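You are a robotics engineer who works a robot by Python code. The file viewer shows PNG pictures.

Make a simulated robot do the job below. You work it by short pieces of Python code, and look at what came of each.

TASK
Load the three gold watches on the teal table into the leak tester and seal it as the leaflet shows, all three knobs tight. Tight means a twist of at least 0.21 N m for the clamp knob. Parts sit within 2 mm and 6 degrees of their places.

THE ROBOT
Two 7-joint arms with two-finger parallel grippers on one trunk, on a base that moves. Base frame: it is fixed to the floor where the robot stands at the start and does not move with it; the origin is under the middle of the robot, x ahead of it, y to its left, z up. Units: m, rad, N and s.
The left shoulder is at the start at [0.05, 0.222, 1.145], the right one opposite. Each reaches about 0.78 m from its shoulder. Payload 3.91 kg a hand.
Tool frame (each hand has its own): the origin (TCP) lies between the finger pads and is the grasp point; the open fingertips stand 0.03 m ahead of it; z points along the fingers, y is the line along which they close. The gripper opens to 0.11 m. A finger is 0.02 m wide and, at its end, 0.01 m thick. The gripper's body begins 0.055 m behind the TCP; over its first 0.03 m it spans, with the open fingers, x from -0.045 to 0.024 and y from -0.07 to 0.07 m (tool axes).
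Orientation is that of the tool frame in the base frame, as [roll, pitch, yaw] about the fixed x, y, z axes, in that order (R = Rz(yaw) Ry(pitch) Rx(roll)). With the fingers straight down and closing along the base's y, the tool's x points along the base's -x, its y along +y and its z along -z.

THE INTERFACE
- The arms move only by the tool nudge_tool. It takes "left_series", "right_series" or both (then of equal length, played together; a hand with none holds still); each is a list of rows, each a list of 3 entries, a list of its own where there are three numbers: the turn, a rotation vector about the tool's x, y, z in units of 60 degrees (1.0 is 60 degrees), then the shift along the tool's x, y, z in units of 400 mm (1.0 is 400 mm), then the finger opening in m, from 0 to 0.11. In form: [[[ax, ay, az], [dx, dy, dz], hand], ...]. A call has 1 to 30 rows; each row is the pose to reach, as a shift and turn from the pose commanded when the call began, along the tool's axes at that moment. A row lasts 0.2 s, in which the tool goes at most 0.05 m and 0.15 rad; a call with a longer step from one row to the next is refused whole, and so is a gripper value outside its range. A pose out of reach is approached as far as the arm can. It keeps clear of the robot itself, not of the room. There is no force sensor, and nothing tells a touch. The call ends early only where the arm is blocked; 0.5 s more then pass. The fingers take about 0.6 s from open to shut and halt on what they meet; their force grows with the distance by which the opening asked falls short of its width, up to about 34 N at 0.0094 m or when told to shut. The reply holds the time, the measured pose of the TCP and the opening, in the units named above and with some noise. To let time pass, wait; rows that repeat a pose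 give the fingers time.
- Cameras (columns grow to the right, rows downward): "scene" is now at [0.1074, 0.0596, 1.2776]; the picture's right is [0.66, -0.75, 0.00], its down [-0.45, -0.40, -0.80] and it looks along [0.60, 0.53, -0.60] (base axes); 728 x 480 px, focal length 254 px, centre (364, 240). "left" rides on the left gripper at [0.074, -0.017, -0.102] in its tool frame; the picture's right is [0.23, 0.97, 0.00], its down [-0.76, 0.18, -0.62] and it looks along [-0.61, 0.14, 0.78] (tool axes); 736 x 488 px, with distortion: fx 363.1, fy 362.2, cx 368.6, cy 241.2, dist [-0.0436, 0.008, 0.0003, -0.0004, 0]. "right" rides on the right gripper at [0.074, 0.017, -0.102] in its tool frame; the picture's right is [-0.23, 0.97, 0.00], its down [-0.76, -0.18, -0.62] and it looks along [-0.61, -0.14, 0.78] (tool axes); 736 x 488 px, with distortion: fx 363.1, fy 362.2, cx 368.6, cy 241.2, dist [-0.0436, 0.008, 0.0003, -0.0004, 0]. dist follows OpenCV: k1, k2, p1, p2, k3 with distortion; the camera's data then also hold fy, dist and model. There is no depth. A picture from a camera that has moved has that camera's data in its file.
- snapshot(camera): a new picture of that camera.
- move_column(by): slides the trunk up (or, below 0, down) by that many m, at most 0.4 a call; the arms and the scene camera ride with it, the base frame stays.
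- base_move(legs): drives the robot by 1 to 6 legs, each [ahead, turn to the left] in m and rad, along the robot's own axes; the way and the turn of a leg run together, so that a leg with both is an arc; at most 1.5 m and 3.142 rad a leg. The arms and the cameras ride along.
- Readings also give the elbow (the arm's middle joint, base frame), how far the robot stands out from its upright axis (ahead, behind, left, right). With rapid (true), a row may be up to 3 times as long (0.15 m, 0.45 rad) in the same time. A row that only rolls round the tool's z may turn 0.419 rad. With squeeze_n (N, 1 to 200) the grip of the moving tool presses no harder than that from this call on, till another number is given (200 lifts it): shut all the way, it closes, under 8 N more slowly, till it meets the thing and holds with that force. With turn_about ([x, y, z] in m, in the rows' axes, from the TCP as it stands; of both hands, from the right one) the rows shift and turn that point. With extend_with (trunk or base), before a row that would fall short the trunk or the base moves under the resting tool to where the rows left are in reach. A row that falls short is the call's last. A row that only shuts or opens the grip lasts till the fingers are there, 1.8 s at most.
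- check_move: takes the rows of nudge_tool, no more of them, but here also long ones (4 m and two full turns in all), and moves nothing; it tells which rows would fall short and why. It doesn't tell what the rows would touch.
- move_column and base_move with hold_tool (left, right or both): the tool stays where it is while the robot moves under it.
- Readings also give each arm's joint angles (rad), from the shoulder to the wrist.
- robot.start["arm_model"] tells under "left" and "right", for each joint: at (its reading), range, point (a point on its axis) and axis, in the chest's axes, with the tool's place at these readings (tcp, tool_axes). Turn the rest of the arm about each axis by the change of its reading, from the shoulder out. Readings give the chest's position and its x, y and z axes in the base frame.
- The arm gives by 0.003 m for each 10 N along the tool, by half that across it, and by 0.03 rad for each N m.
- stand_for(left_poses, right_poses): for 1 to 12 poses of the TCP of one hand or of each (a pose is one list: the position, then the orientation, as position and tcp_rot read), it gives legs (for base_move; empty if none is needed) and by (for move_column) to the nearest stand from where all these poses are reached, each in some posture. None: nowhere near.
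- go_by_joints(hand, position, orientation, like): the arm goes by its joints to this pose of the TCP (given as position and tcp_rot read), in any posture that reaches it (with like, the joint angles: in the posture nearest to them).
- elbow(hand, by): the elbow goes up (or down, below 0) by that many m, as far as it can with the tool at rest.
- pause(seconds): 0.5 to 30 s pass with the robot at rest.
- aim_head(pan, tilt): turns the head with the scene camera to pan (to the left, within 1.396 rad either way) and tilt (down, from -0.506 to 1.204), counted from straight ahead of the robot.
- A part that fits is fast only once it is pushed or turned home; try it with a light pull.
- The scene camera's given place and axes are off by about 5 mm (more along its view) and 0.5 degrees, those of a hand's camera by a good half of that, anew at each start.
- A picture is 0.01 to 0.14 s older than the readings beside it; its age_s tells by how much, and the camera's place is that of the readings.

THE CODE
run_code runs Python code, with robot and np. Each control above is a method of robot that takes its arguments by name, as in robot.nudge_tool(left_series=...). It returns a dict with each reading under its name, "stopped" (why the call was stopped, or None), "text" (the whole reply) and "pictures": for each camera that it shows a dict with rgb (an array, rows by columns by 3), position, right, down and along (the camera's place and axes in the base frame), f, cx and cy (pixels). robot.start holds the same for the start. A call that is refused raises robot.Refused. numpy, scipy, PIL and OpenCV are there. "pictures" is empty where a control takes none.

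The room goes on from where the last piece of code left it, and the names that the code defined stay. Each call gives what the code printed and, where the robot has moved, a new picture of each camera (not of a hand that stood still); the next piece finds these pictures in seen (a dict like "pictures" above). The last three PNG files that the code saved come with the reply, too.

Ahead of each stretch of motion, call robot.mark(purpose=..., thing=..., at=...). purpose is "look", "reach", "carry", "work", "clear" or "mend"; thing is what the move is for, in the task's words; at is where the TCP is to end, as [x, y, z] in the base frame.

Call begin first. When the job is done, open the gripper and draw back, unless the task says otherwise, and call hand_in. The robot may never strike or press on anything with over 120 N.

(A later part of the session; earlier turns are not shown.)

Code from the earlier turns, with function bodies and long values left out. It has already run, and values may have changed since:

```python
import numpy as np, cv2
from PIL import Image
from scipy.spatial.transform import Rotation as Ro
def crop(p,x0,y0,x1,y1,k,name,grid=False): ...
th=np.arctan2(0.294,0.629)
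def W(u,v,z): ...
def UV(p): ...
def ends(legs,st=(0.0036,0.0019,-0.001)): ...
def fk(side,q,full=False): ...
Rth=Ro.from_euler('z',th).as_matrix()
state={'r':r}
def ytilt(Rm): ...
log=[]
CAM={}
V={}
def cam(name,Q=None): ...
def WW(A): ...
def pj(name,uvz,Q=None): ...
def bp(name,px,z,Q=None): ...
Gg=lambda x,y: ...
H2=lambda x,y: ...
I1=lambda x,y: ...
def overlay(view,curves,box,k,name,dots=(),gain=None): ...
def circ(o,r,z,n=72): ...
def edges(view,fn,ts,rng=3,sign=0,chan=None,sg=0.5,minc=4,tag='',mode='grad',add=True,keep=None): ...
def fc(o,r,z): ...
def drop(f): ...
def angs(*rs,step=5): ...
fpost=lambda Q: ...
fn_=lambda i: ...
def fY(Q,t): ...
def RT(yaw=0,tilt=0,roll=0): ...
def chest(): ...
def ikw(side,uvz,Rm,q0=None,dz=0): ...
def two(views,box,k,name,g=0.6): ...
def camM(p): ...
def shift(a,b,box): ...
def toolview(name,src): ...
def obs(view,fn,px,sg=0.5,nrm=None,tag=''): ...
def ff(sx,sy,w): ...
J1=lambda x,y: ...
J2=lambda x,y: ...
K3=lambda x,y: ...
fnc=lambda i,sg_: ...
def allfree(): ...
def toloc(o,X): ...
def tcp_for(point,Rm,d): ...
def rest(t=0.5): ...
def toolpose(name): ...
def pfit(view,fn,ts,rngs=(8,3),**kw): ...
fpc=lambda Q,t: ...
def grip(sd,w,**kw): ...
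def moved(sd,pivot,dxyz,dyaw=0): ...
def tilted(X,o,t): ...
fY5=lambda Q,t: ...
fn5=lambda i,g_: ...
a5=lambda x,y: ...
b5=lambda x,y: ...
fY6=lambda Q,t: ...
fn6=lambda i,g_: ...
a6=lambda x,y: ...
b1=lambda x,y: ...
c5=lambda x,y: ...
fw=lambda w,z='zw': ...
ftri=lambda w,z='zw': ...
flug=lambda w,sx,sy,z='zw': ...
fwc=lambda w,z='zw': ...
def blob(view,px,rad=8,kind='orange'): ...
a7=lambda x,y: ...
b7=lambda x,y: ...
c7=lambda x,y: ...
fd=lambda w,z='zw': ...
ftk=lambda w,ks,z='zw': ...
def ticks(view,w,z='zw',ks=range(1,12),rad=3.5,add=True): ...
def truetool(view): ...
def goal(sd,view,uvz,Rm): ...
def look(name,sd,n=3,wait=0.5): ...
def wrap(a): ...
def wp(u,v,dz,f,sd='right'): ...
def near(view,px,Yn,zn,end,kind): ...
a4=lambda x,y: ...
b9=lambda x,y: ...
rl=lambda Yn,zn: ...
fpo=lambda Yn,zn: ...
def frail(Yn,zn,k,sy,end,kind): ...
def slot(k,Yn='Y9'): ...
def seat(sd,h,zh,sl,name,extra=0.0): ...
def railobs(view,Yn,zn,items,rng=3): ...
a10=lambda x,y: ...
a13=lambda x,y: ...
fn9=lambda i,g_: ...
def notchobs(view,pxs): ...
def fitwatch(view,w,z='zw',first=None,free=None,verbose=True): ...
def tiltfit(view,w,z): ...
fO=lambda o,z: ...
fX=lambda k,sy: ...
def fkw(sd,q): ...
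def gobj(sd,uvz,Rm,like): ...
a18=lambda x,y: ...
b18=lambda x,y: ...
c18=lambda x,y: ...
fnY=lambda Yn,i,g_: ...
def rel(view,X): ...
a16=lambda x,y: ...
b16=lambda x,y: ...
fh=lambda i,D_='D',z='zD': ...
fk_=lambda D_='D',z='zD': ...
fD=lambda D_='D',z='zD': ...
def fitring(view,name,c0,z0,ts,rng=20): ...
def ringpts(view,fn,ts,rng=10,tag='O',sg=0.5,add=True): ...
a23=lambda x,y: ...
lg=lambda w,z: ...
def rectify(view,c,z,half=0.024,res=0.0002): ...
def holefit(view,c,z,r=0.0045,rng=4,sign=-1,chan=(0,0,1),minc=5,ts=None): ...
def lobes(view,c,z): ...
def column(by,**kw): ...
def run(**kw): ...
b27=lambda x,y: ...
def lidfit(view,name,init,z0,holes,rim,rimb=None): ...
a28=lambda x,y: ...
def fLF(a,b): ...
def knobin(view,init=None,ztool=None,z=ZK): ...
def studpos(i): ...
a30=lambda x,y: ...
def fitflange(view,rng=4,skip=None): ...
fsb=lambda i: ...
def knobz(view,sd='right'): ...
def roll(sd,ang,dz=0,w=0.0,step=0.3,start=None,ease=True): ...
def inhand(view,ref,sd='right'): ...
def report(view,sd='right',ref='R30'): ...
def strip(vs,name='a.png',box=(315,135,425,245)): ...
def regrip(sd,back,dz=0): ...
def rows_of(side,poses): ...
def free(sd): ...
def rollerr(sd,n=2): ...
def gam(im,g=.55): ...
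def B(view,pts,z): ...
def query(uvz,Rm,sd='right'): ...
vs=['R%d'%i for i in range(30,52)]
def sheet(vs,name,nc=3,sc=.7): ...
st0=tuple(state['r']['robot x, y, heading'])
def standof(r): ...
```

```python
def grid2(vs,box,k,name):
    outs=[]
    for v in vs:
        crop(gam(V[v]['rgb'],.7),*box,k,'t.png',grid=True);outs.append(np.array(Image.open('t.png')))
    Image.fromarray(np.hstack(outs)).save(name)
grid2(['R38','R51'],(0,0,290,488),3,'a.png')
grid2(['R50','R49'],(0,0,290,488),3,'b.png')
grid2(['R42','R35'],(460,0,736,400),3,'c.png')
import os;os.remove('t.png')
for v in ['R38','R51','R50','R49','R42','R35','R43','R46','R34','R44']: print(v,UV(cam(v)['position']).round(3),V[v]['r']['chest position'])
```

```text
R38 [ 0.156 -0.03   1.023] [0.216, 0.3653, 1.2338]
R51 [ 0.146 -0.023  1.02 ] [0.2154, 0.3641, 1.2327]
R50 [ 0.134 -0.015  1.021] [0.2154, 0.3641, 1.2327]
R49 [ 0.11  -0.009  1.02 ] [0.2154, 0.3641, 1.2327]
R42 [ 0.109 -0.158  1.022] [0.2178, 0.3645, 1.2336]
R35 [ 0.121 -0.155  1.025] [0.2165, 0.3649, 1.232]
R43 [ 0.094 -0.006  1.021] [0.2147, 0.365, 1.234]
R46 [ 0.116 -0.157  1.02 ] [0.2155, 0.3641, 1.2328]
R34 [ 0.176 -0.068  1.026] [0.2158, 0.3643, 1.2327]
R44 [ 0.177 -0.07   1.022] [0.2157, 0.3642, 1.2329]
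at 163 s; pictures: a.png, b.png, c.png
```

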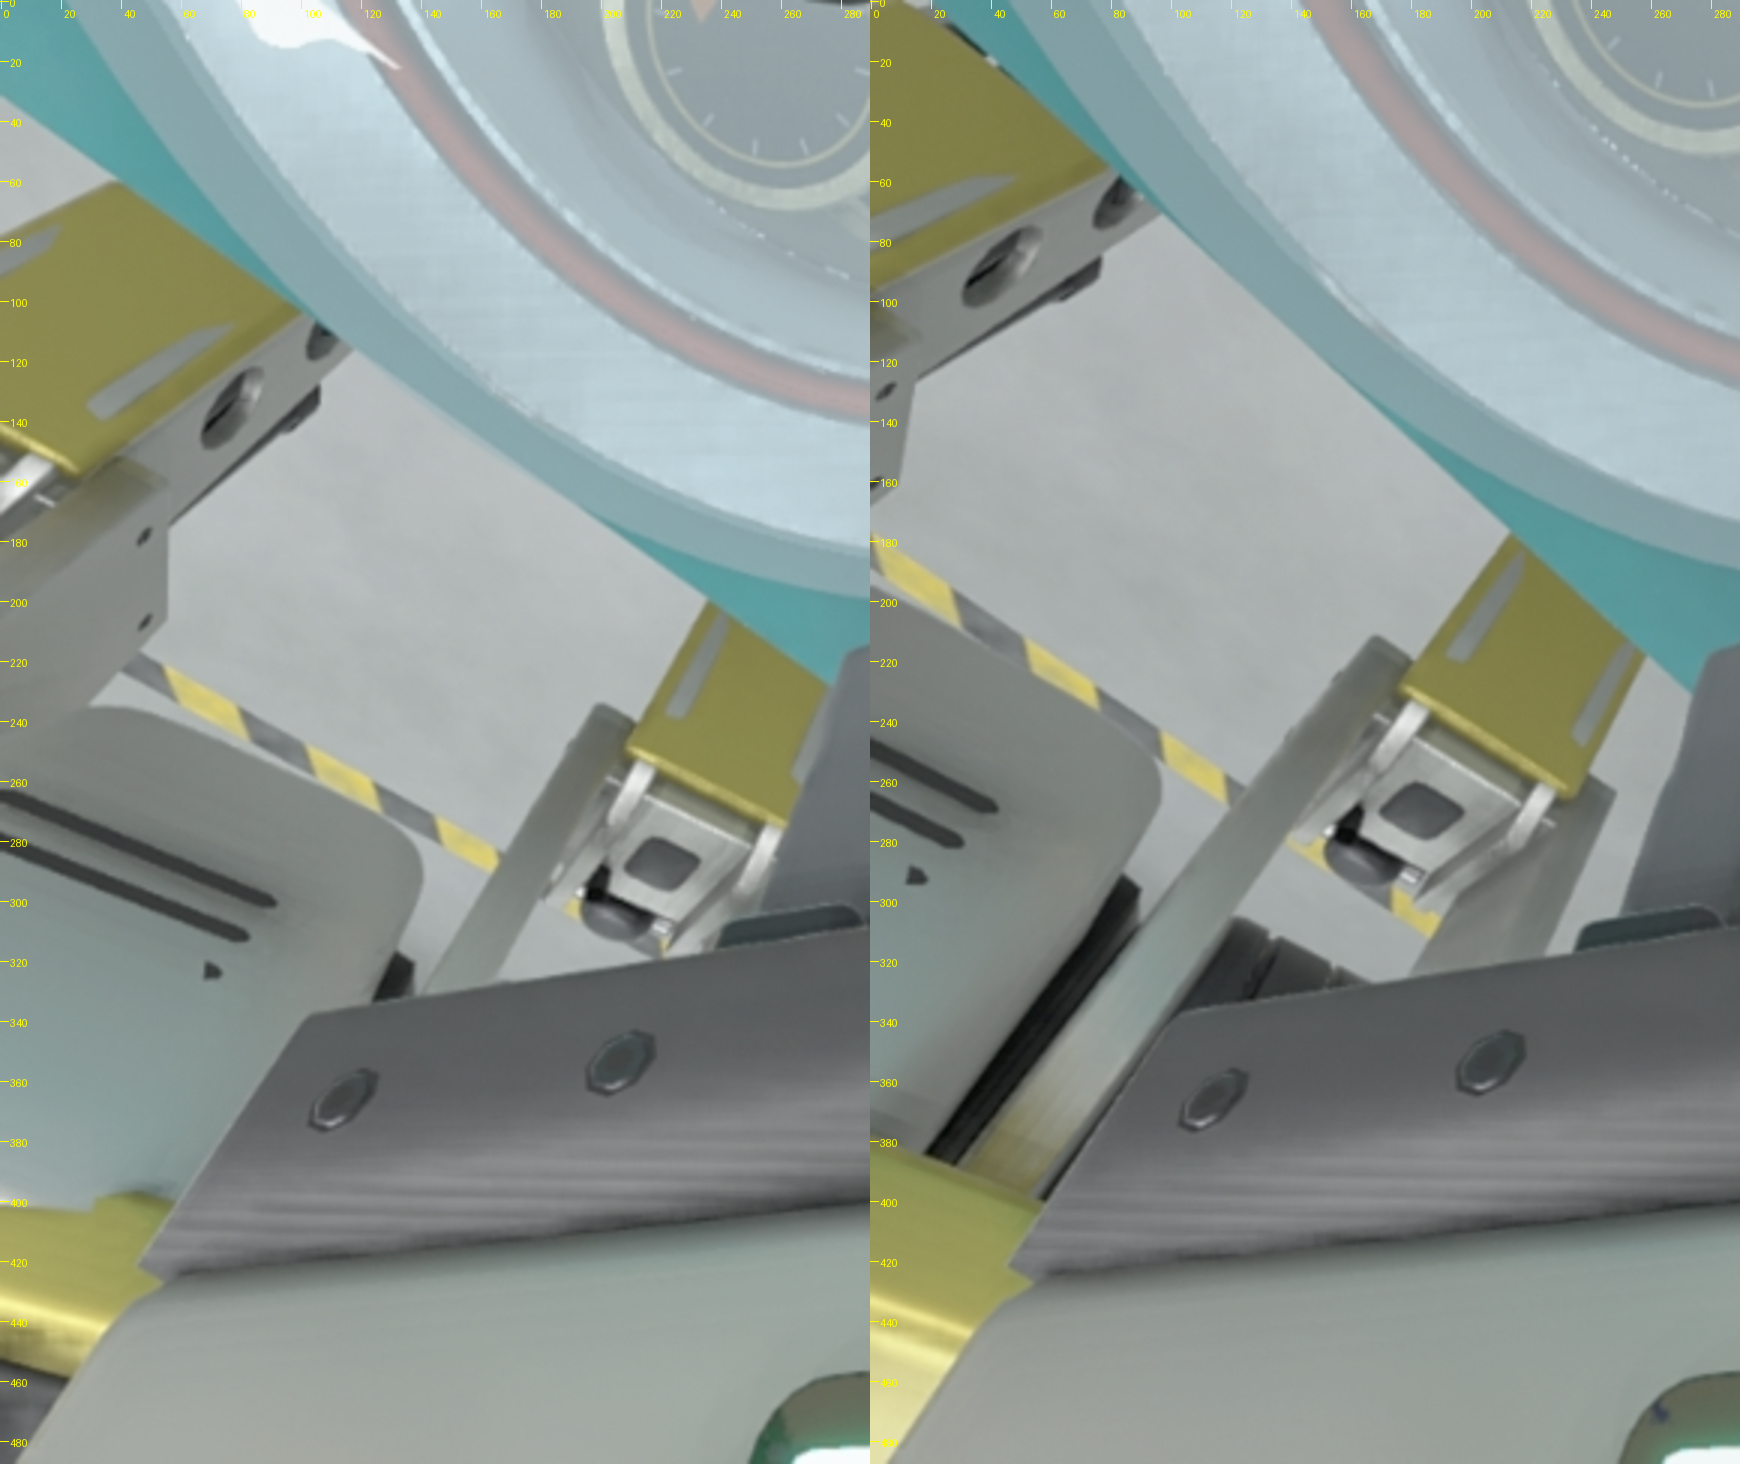

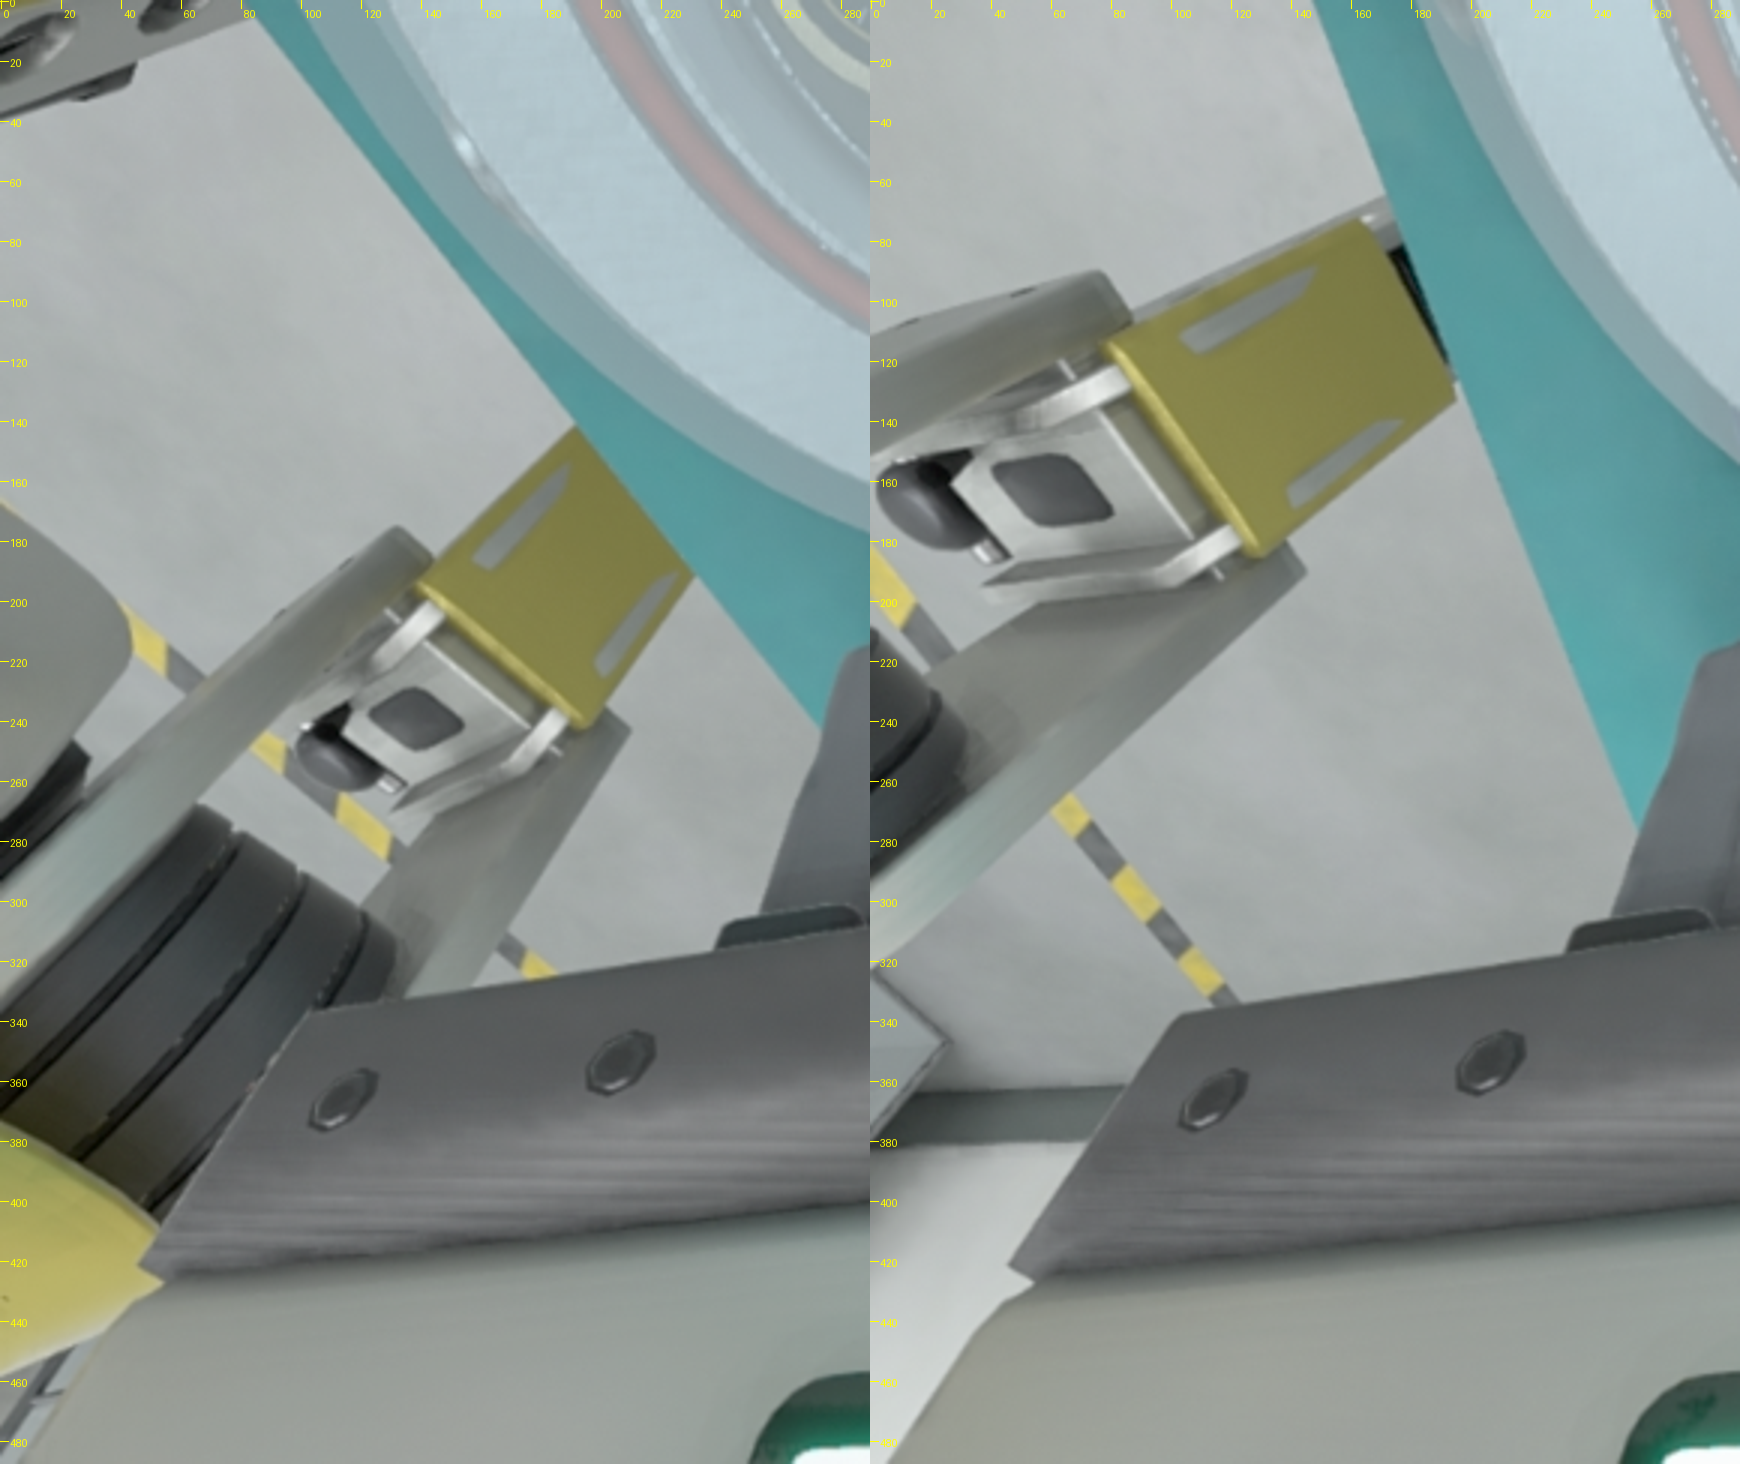

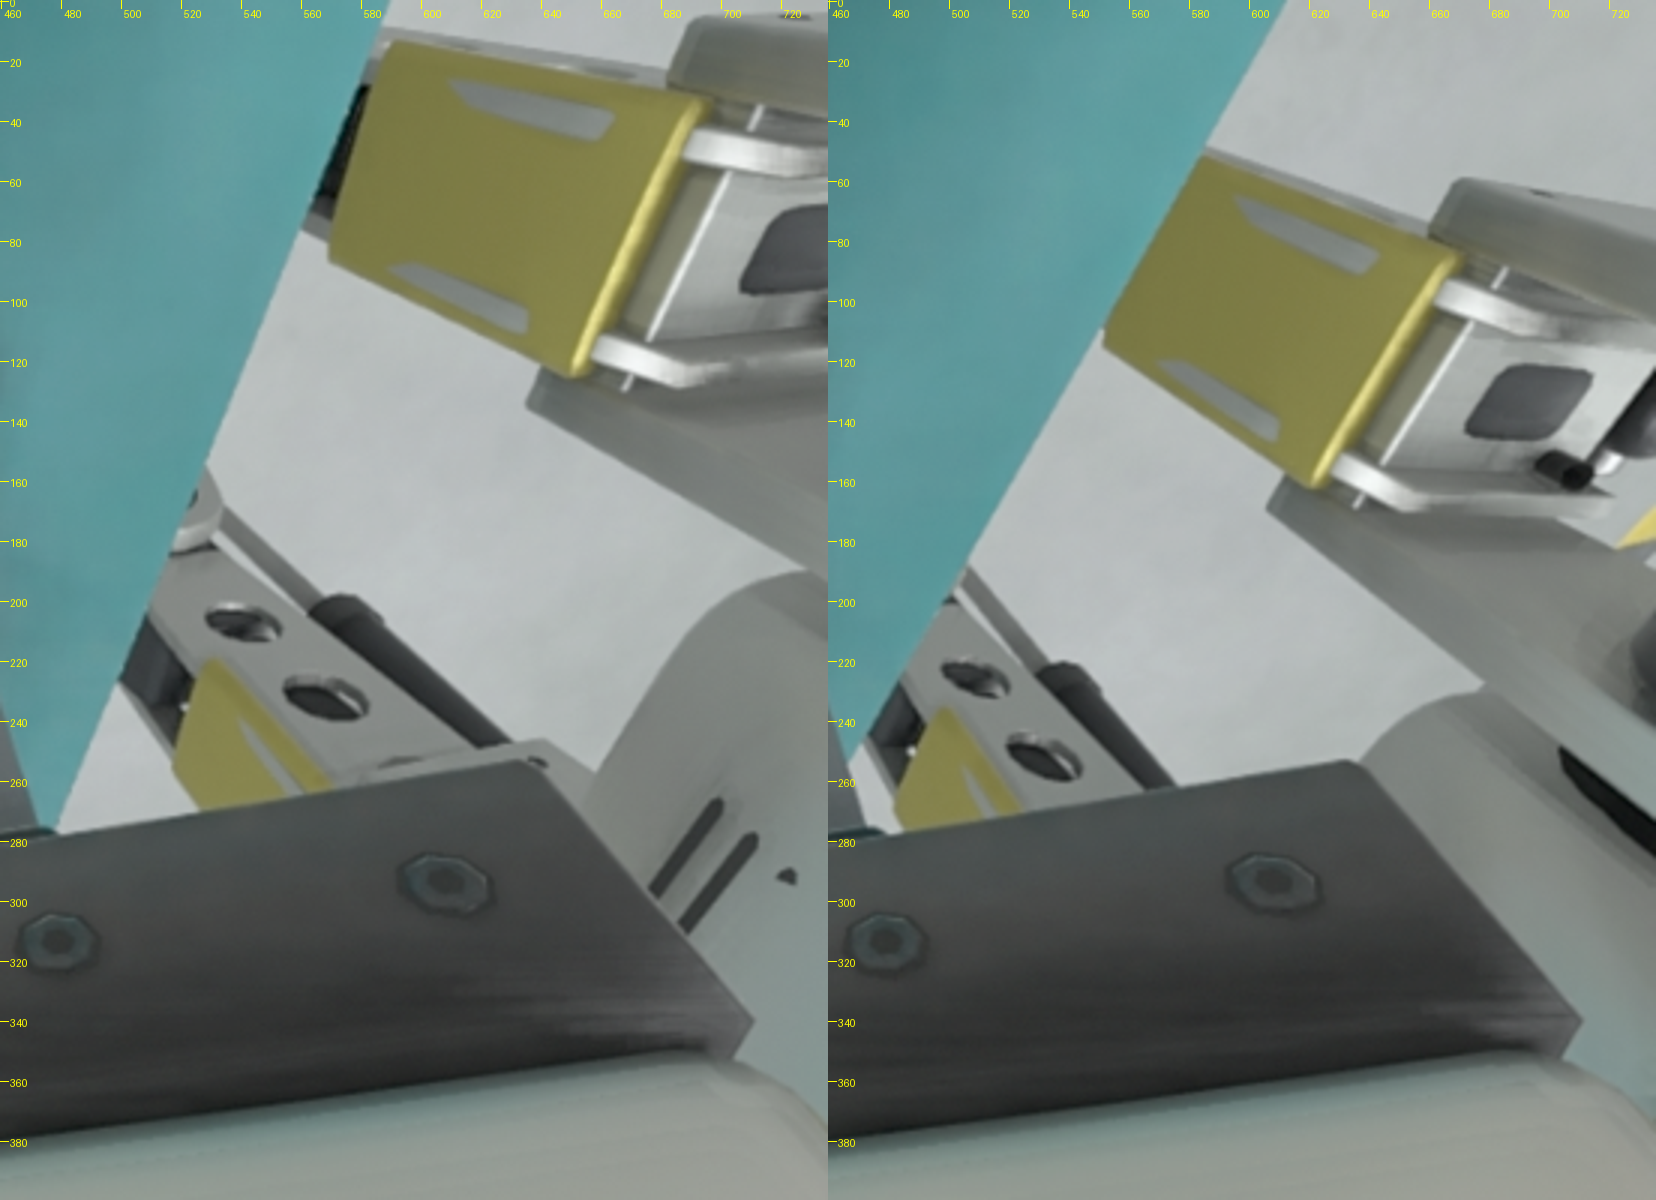

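```python
def ray(view,px):
    o=UV(cam(view)['position']);a=bp(view,[px],o[2]-0.3)[0];a=np.r_[a[:2],o[2]-0.3];d=a-o;return o,d/np.linalg.norm(d)
def tri(d):
    A=np.zeros((3,3));b=np.zeros(3);rs=[ray(v,p) for v,p in d.items()]
    for o,n in rs: M=np.eye(3)-np.outer(n,n);A+=M;b+=M@o
    X=np.linalg.solve(A,b);return X,max(np.linalg.norm(np.cross(X-o,n)) for o,n in rs)
cpos=UV(np.array(state['r']['chest position']));hd=0.564-th
def body(X): 
    d=X-[*cpos[:2],0];return np.array([np.cos(hd)*d[0]+np.sin(hd)*d[1],-np.sin(hd)*d[0]+np.cos(hd)*d[1],d[2]])
F={'cover in':{'R50':(140,195),'R49':(78.3,115),'R42':(650.7,125),'R35':(621.7,162.3)},
'cover out':{'R50':(195,242.7),'R49':(129.3,185.7),'R42':(697,33),'R35':(671.3,85.7)},
'cover low out':{'R49':((1457-870)/3,400/3),'R42':(460+393/3,42/3),'R35':(460+(1202-828)/3,156/3)},
'plate out':{'R50':(632/3,732/3),'R49':((1307-870)/3,572/3),'R42':(460+690/3,6),'R35':(460+(1462-828)/3,178/3)},
'plate in':{'R50':(397/3,526/3),'R49':((1102-870)/3,271/3),'R42':(460+526/3,406/3),'R35':(460+(1266-828)/3,510/3)},
'vent1':{'R38':(277/3,903/3),'R51':((999-870)/3,809/3),'R42':(460+720/3,800/3)},
'vent2':{'R38':(250/3,938/3),'R51':((964-870)/3,845/3),'R42':(460+756/3,835/3)},
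'mark':{'R38':(212/3,970/3),'R51':((916-870)/3,876/3),'R42':(460+787/3,877/3)}}
for k,d in F.items():
    X,e=tri(d);print(k,body(X).round(3),round(e,4))
def onplane(view,px,ax,val):
    o,n=ray(view,px);ob=body(o);nb=body(o+n)-ob;return (ob+nb*(val-ob[ax])/nb[ax]).round(3)
print(cpos)
```

```text
cover in [ 0.05  -0.086  0.738] 0.0007
cover out [ 0.048 -0.153  0.738] 0.0018
cover low out [ 0.069 -0.153  0.63 ] 0.0039
plate out [ 0.047 -0.168  0.721] 0.0016
plate in [ 0.047 -0.071  0.722] 0.001
vent1 [ 0.059 -0.031  0.847] 0.0007
vent2 [ 0.059 -0.032  0.858] 0.0007
mark [ 0.059 -0.029  0.869] 0.0005
[-1.88806953e-01 -1.05095989e-03  1.23270000e+00]
at 163 s; pictures: none, as the robot has not moved
```

```python
def onv(view,px,ax,val):
    o,n=ray(view,px);return (o+n*(val-o[ax])/n[ax]).round(3)
for px in [(479,81),(510,79),(560,75),(600,72),(655,65),(477,0),(478,40)]: print(px,onv('R3b',px,1,-0.024))
for px in [(590,0),(660,63),(736,130)]: print('board side back edge',px,onv('R3b',px,1,-0.105))
# gripper body in tool frame
p,Rv=truetool('R51');M=Rth.T@Rv
for px in [(105,338),(637,254),(47,422),(710,340),(200,325),(400,290)]:
    o,n=ray('R51',px);ot=(o-p)@M;nt=n@M
    print(px,'z=-.055',(ot+nt*(-0.055-ot[2])/nt[2]).round(4),'x=.024',(ot+nt*(0.024-ot[0])/nt[0]).round(4))
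crop(gam(V['R3b']['rgb'],.8),370,0,736,160,4,'a.png',grid=True)
```

```text
(479, 81) [ 0.501 -0.024  0.826]
(510, 79) [ 0.491 -0.024  0.861]
(560, 75) [ 0.479 -0.024  0.905]
(600, 72) [ 0.471 -0.024  0.933]
(655, 65) [ 0.461 -0.024  0.964]
(477, 0) [ 0.437 -0.024  0.826]
(478, 40) [ 0.466 -0.024  0.826]
board side back edge (590, 0) [ 0.407 -0.105  0.973]
board side back edge (660, 63) [ 0.425 -0.105  1.003]
board side back edge (736, 130) [ 0.44  -0.105  1.031]
(105, 338) z=-.055 [ 0.0218 -0.0557 -0.055 ] x=.024 [ 0.024  -0.0525 -0.0571]
(637, 254) z=-.055 [ 0.0216  0.0562 -0.055 ] x=.024 [ 0.024   0.0544 -0.0573]
(47, 422) z=-.055 [-0.0114 -0.1036 -0.055 ] x=.024 [ 0.024  -0.0531 -0.0754]
(710, 340) z=-.055 [-0.011   0.0797 -0.055 ] x=.024 [ 0.024   0.0543 -0.0753]
(200, 325) z=-.055 [ 0.0213 -0.0316 -0.055 ] x=.024 [ 0.024  -0.029  -0.0575]
(400, 290) z=-.055 [ 0.0224  0.0123 -0.055 ] x=.024 [ 0.024   0.0125 -0.0565]
at 163 s; pictures: a.png
```

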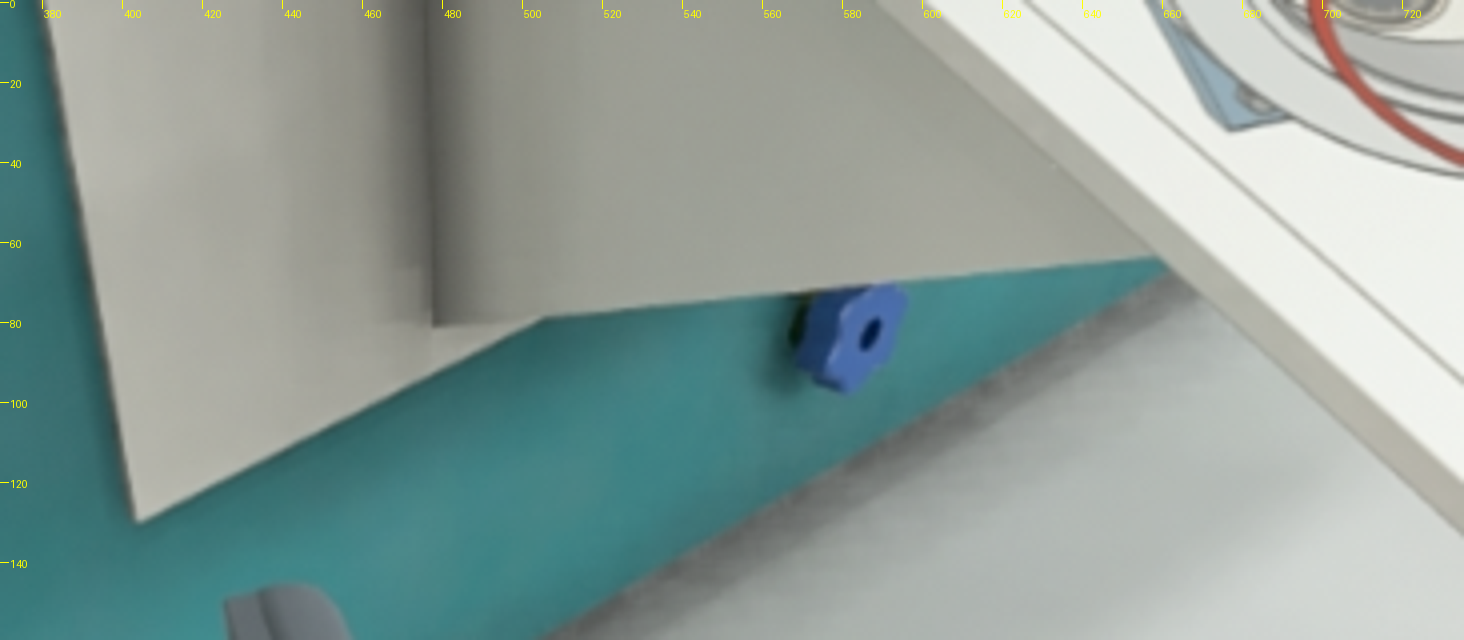

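```python
print([ (k,'r' in V[k]) for k in V if k[0]=='S'])
look('S51','scene',wait=0)
def boxpts(x,y,z,step=0.01):
    g=[np.linspace(a,b,max(2,int(np.ceil((b-a)/step))+1)) for a,b in(x,y,z)]
    P_=np.array(np.meshgrid(*g,indexing='ij')).reshape(3,-1).T
    m=np.zeros(len(P_),bool)
    for i,(a,b) in enumerate((x,y,z)): m|=np.isclose(P_[:,i],a)|np.isclose(P_[:,i],b)
    return P_[m]
def cylpts(p0,p1,r0,r1=None,step=0.012,n=20,caps=True):
    r1=r0 if r1 is None else r1;d=p1-p0;L=np.linalg.norm(d);d=d/L;a=np.cross(d,[0.3,0.5,0.81]);a/=np.linalg.norm(a);b=np.cross(d,a)
    t=np.linspace(0,1,max(2,int(L/step)+1));an=np.arange(n)*2*np.pi/n;ring=np.outer(np.cos(an),a)+np.outer(np.sin(an),b)
    P_=(p0+np.outer(t*L,d))[:,None]+((r0+(r1-r0)*t)[:,None,None]*ring[None]);P_=P_.reshape(-1,3)
    if caps: P_=np.vstack([P_,p0+ring*r0*.5,p1+ring*r1*.5,[p0,p1]])
    return P_
def armparts(sd,q,c_,Cx,w=0.04):
    """point clouds of the arm's parts in table coordinates; c_, Cx: chest in table coordinates"""
    P_,R_,pts,axs=fk(sd,q,True);P_=c_+Cx@P_;R_=Cx@R_;pts=c_+pts@Cx.T;axs=axs@Cx.T
    sg=1 if sd=='right' else -1;T_=lambda X:P_+X@R_.T;o={}
    o['f1']=T_(boxpts((-.01,.01),(w/2,w/2+.018),(-.055,.03)));o['f2']=T_(boxpts((-.01,.01),(-w/2-.018,-w/2),(-.055,.03)))
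    o['body']=T_(boxpts((-.045,.026),(-.057,.057),(-.112,-.055)))
    o['wrist']=cylpts(T_(np.array([0,0,-.112])),T_(np.array([0,0,-.165])),.04)
    cM=CAM[sd][1];cp=np.array([0.074,0.017*sg,-0.102])
    o['cam']=T_(cp+boxpts((-.023,.023),(-.023,.023),(-.026,0.002))@cM.T)
    o['j6']=cylpts(pts[5]-axs[5]*.05,pts[5]+axs[5]*.05,.04)
    fa=(pts[4]-pts[5]);fa/=np.linalg.norm(fa)
    o['fore']=cylpts(pts[5],pts[5]+fa*0.24,.04,.045)
    o['elbow']=cylpts(pts[3]-axs[3]*.06,pts[3]+axs[3]*.06,.055)
    o['upper']=cylpts(pts[3],pts[1],.055)
    return o
def chestof(r): return UV(np.array(r['chest position'])),Rth.T@np.array(r['chest axes']).T
def armover(view,r=None,box=(0,0,728,480),k=2,sides=('left','right')):
    r=r or V[view]['r'];x0,y0,x1,y1=box;im=cv2.resize(np.ascontiguousarray(gam(V[view]['rgb'],.75)[y0:y1,x0:x1]),None,fx=k,fy=k,interpolation=cv2.INTER_CUBIC)
    c=cam(view);cols=[(255,0,0),(255,0,0),(255,255,0),(0,255,0),(255,0,255),(0,200,255),(255,128,0),(255,0,0),(0,255,0)]
    for sd in sides:
        for (nm,X),col in zip(armparts(sd,r[sd+'_joint angles'],*chestof(r),w=r[sd+'_gripper_width']).items(),cols):
            if ((WW(X)-c['position'])@c['along']).min()<0.03: continue
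            qq=(pj(view,X)-[x0,y0]+.5)*k-.5;cv2.polylines(im,[cv2.convexHull(qq.astype(np.int32))],True,col,1,cv2.LINE_AA)
    return im
print(CAM['right'])
Image.fromarray(armover('S51',box=(120,150,728,420),k=3)).save('a.png')
print([(l['t'],l.get('head pan, tilt')) for l in log[:6]])
Image.fromarray(armover('S0',robot.start,k=2)).save('b.png')
Image.fromarray(armover('S2',log[1],k=2)).save('c.png')
```

```text
[('S0', False), ('S1', False), ('S2', False), ('S3', False), ('S3b', False), ('S7', True), ('S12', True), ('S15', True), ('S20', True), ('S23', True), ('S26', True), ('S27', True), ('S29', True), ('S30', True)]
(array([ 0.074 ,  0.0178, -0.1028]), array([[-2.27394552e-01, -7.60816809e-01, -6.07823577e-01],
       [ 9.73802671e-01, -1.77835961e-01, -1.41713545e-01],
       [-2.74843007e-04, -6.24125111e-01,  7.81324369e-01]]))
[(10.2, [-0.122, 0.752]), (12.7, [-0.122, 0.752]), (16.2, [-0.122, 0.752]), (17.8, [-0.122, 0.752]), (21.4, [-0.122, 0.752]), (23.8, [-0.122, 0.752])]
at 163 s; pictures: a.png, b.png, c.png
```

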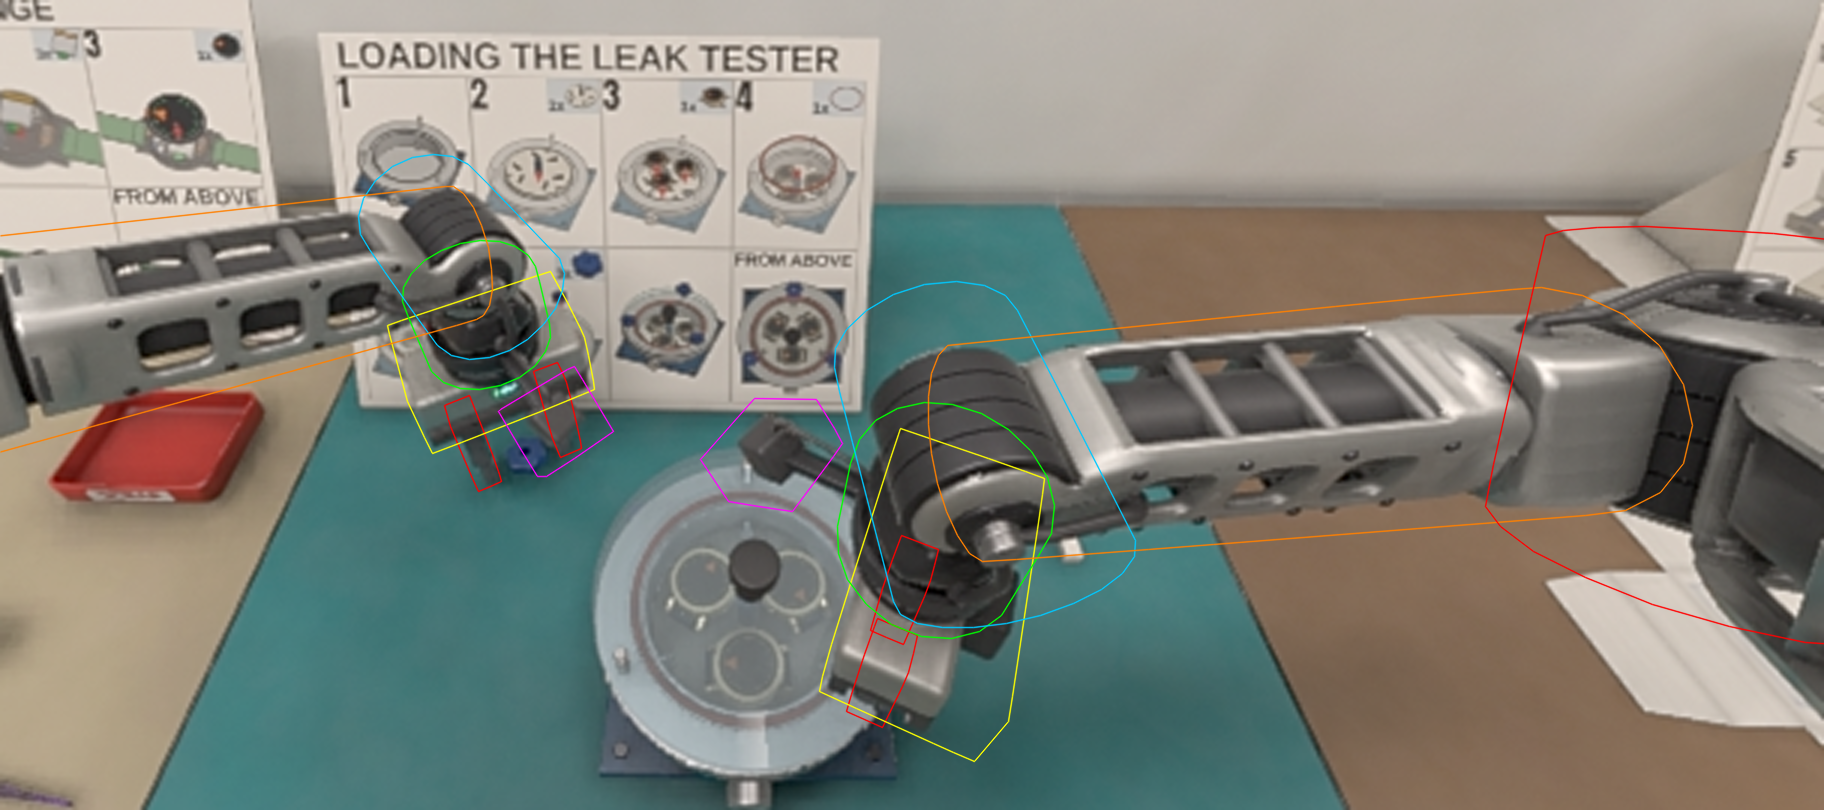

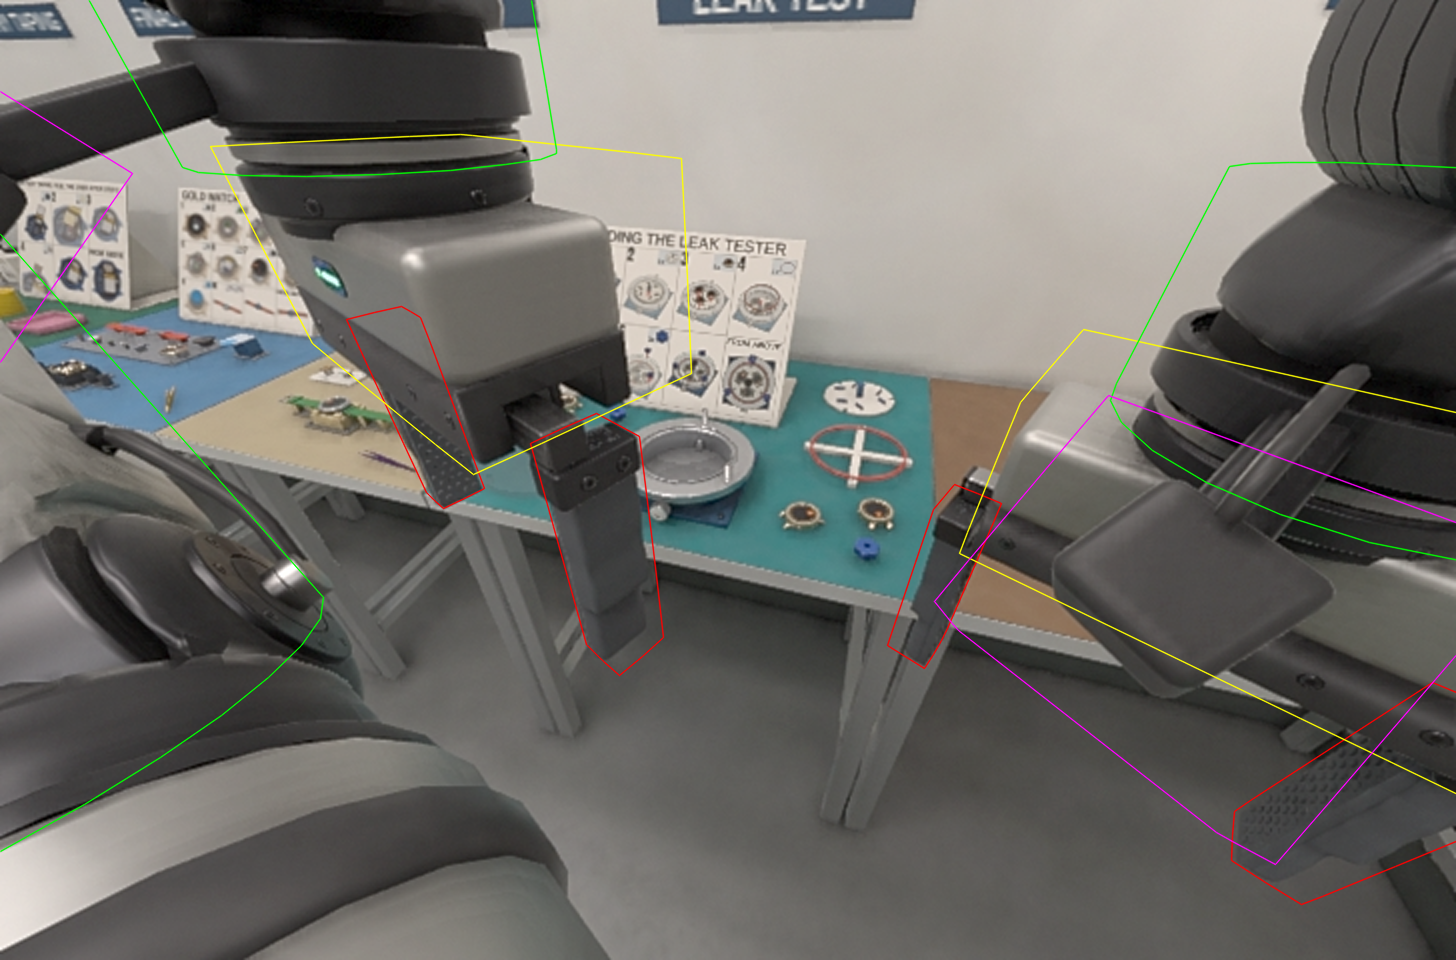

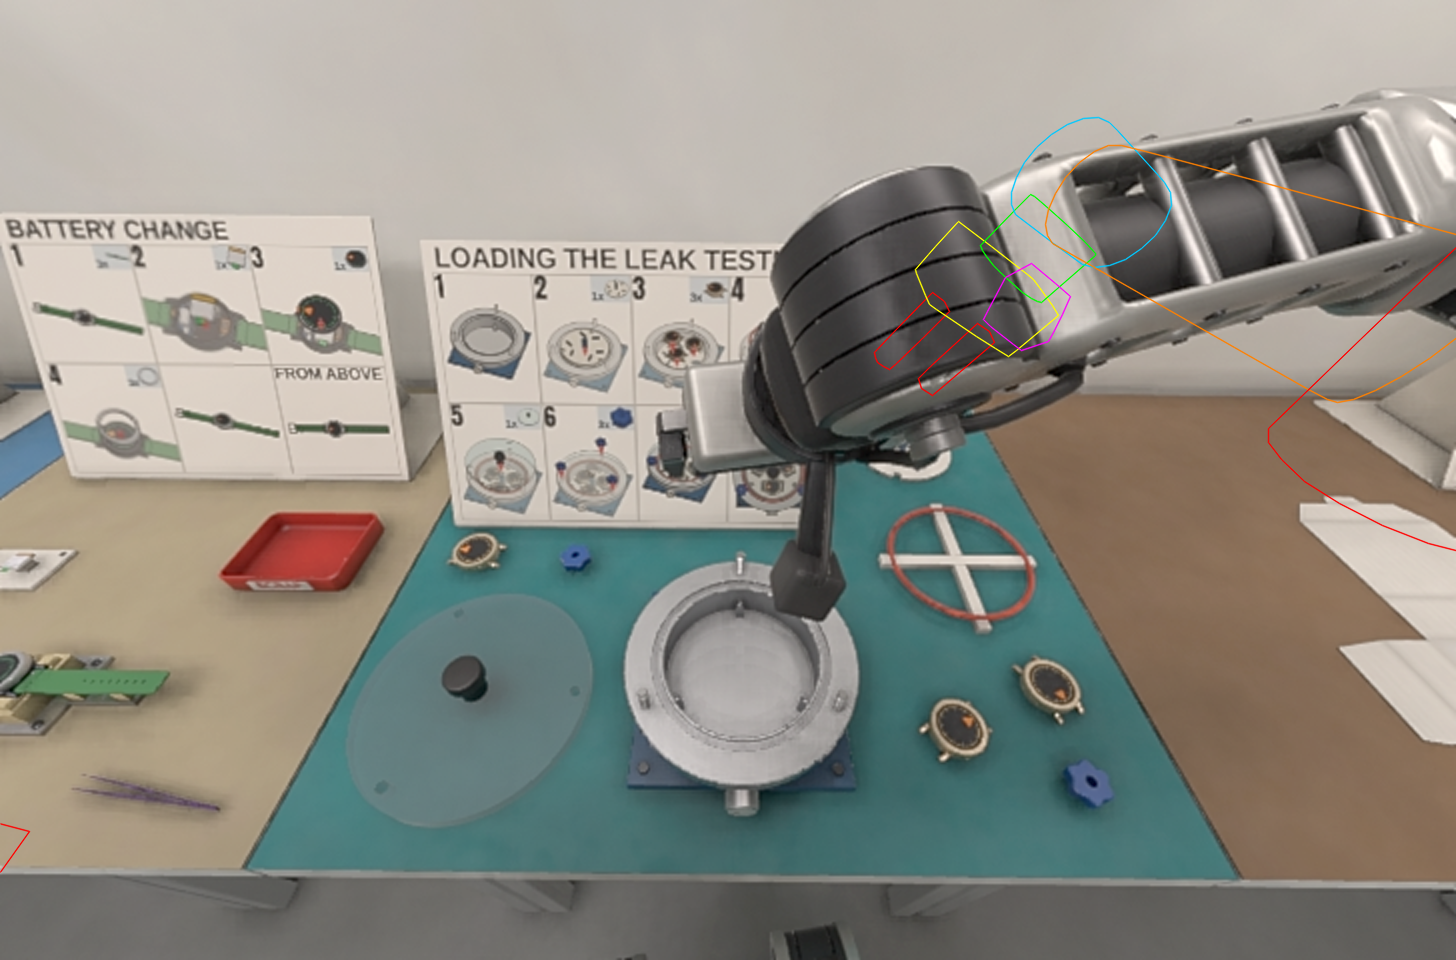

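```python
_TB={}
def toolparts(sd,w):
    key=(sd,round(w,3))
    if key not in _TB:
        sg=1 if sd=='right' else -1;o={}
        f=np.vstack([boxpts((-.01,.01),(w/2,w/2+.010),(-.055,.03),.007),boxpts((-.01,.01),(w/2,w/2+.016),(-.055,.008),.008)])
        o['f1']=f;o['f2']=f*[1,-1,1]
        o['body']=boxpts((-.024,.024),(-.055,.055),(-.098,-.055))
        o['box']=boxpts((-.045,-.024),(-.022,.022),(-.098,-.06))
        o['wrist']=np.vstack([cylpts(np.array([0,0,-.098]),np.array([0,0,-.137]),.037),cylpts(np.array([0,0,-.137]),np.array([0,0,-.165]),.033,.026)])
        cp=np.array([0.074,0.017*sg,-0.102]);o['cam']=cp+boxpts((-.013,.013),(-.013,.013),(-.024,0.002),.007)@CAM[sd][1].T
        o['brk']=cylpts(np.array([.035,.008*sg,-.13]),np.array([.08,.018*sg,-.116]),.009,n=8)
        _TB[key]=o
    return _TB[key]
FORE=np.vstack([boxpts((-.028,.028),(-.022,.022),(0.025,.11)),boxpts((-.03,.03),(-.025,.025),(0.11,.19)),boxpts((-.034,.034),(-.032,.032),(0.19,.25))])
def armparts(sd,q,c_,Cx,w=0.04):
    P_,R_,pts,axs=fk(sd,q,True);P_=c_+Cx@P_;R_=Cx@R_;pts=c_+pts@Cx.T;axs=axs@Cx.T
    o={k:P_+X@R_.T for k,X in toolparts(sd,w).items()}
    o['j6']=np.vstack([cylpts(pts[5]-axs[5]*.029,pts[5]+axs[5]*.029,.029),cylpts(pts[5]-axs[5]*.04,pts[5]+axs[5]*.04,.009,n=6)])
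    fa=(pts[4]-pts[5]);fa/=np.linalg.norm(fa);a6=axs[5]-fa*(axs[5]@fa);a6/=np.linalg.norm(a6)
    o['fore']=pts[5]+FORE@np.array([a6,np.cross(fa,a6),fa])
    o['elbow']=cylpts(pts[3]-axs[3]*.05,pts[3]+axs[3]*.05,.048)
    o['upper']=cylpts(pts[3],pts[1],.05)
    return o
def armover(view,r=None,box=(0,0,728,480),k=2,sides=('left','right')):
    r=r or V[view]['r'];x0,y0,x1,y1=box;im=cv2.resize(np.ascontiguousarray(gam(V[view]['rgb'],.75)[y0:y1,x0:x1]),None,fx=k,fy=k,interpolation=cv2.INTER_CUBIC)
    c=cam(view);cols=[(255,0,0),(255,0,0),(255,255,0),(255,255,255),(0,255,0),(255,0,255),(255,0,255),(0,200,255),(255,128,0),(255,0,0),(0,255,0)]
    for sd in sides:
        for (nm,X),col in zip(armparts(sd,r[sd+'_joint angles'],*chestof(r),w=r[sd+'_gripper_width']).items(),cols):
            if ((WW(X)-c['position'])@c['along']).min()<0.03: continue
            qq=(pj(view,X)-[x0,y0]+.5)*k-.5;cv2.polylines(im,[cv2.convexHull(qq.astype(np.int32))],True,col,1,cv2.LINE_AA)
    return im
Image.fromarray(np.vstack([armover('S51',box=(120,170,728,410),k=3),armover('S3',log[1],box=(120,50,728,260),k=3)])).save('a.png')
Image.fromarray(np.vstack([armover(v,box=(0,80,728,400),k=2) for v in('S7','S12','S15')])).save('b.png')
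Image.fromarray(np.vstack([armover(v,box=(0,100,728,420),k=2) for v in('S23','S27','S29')])).save('c.png')
```

```text
at 163 s; pictures: a.png, b.png, c.png
```

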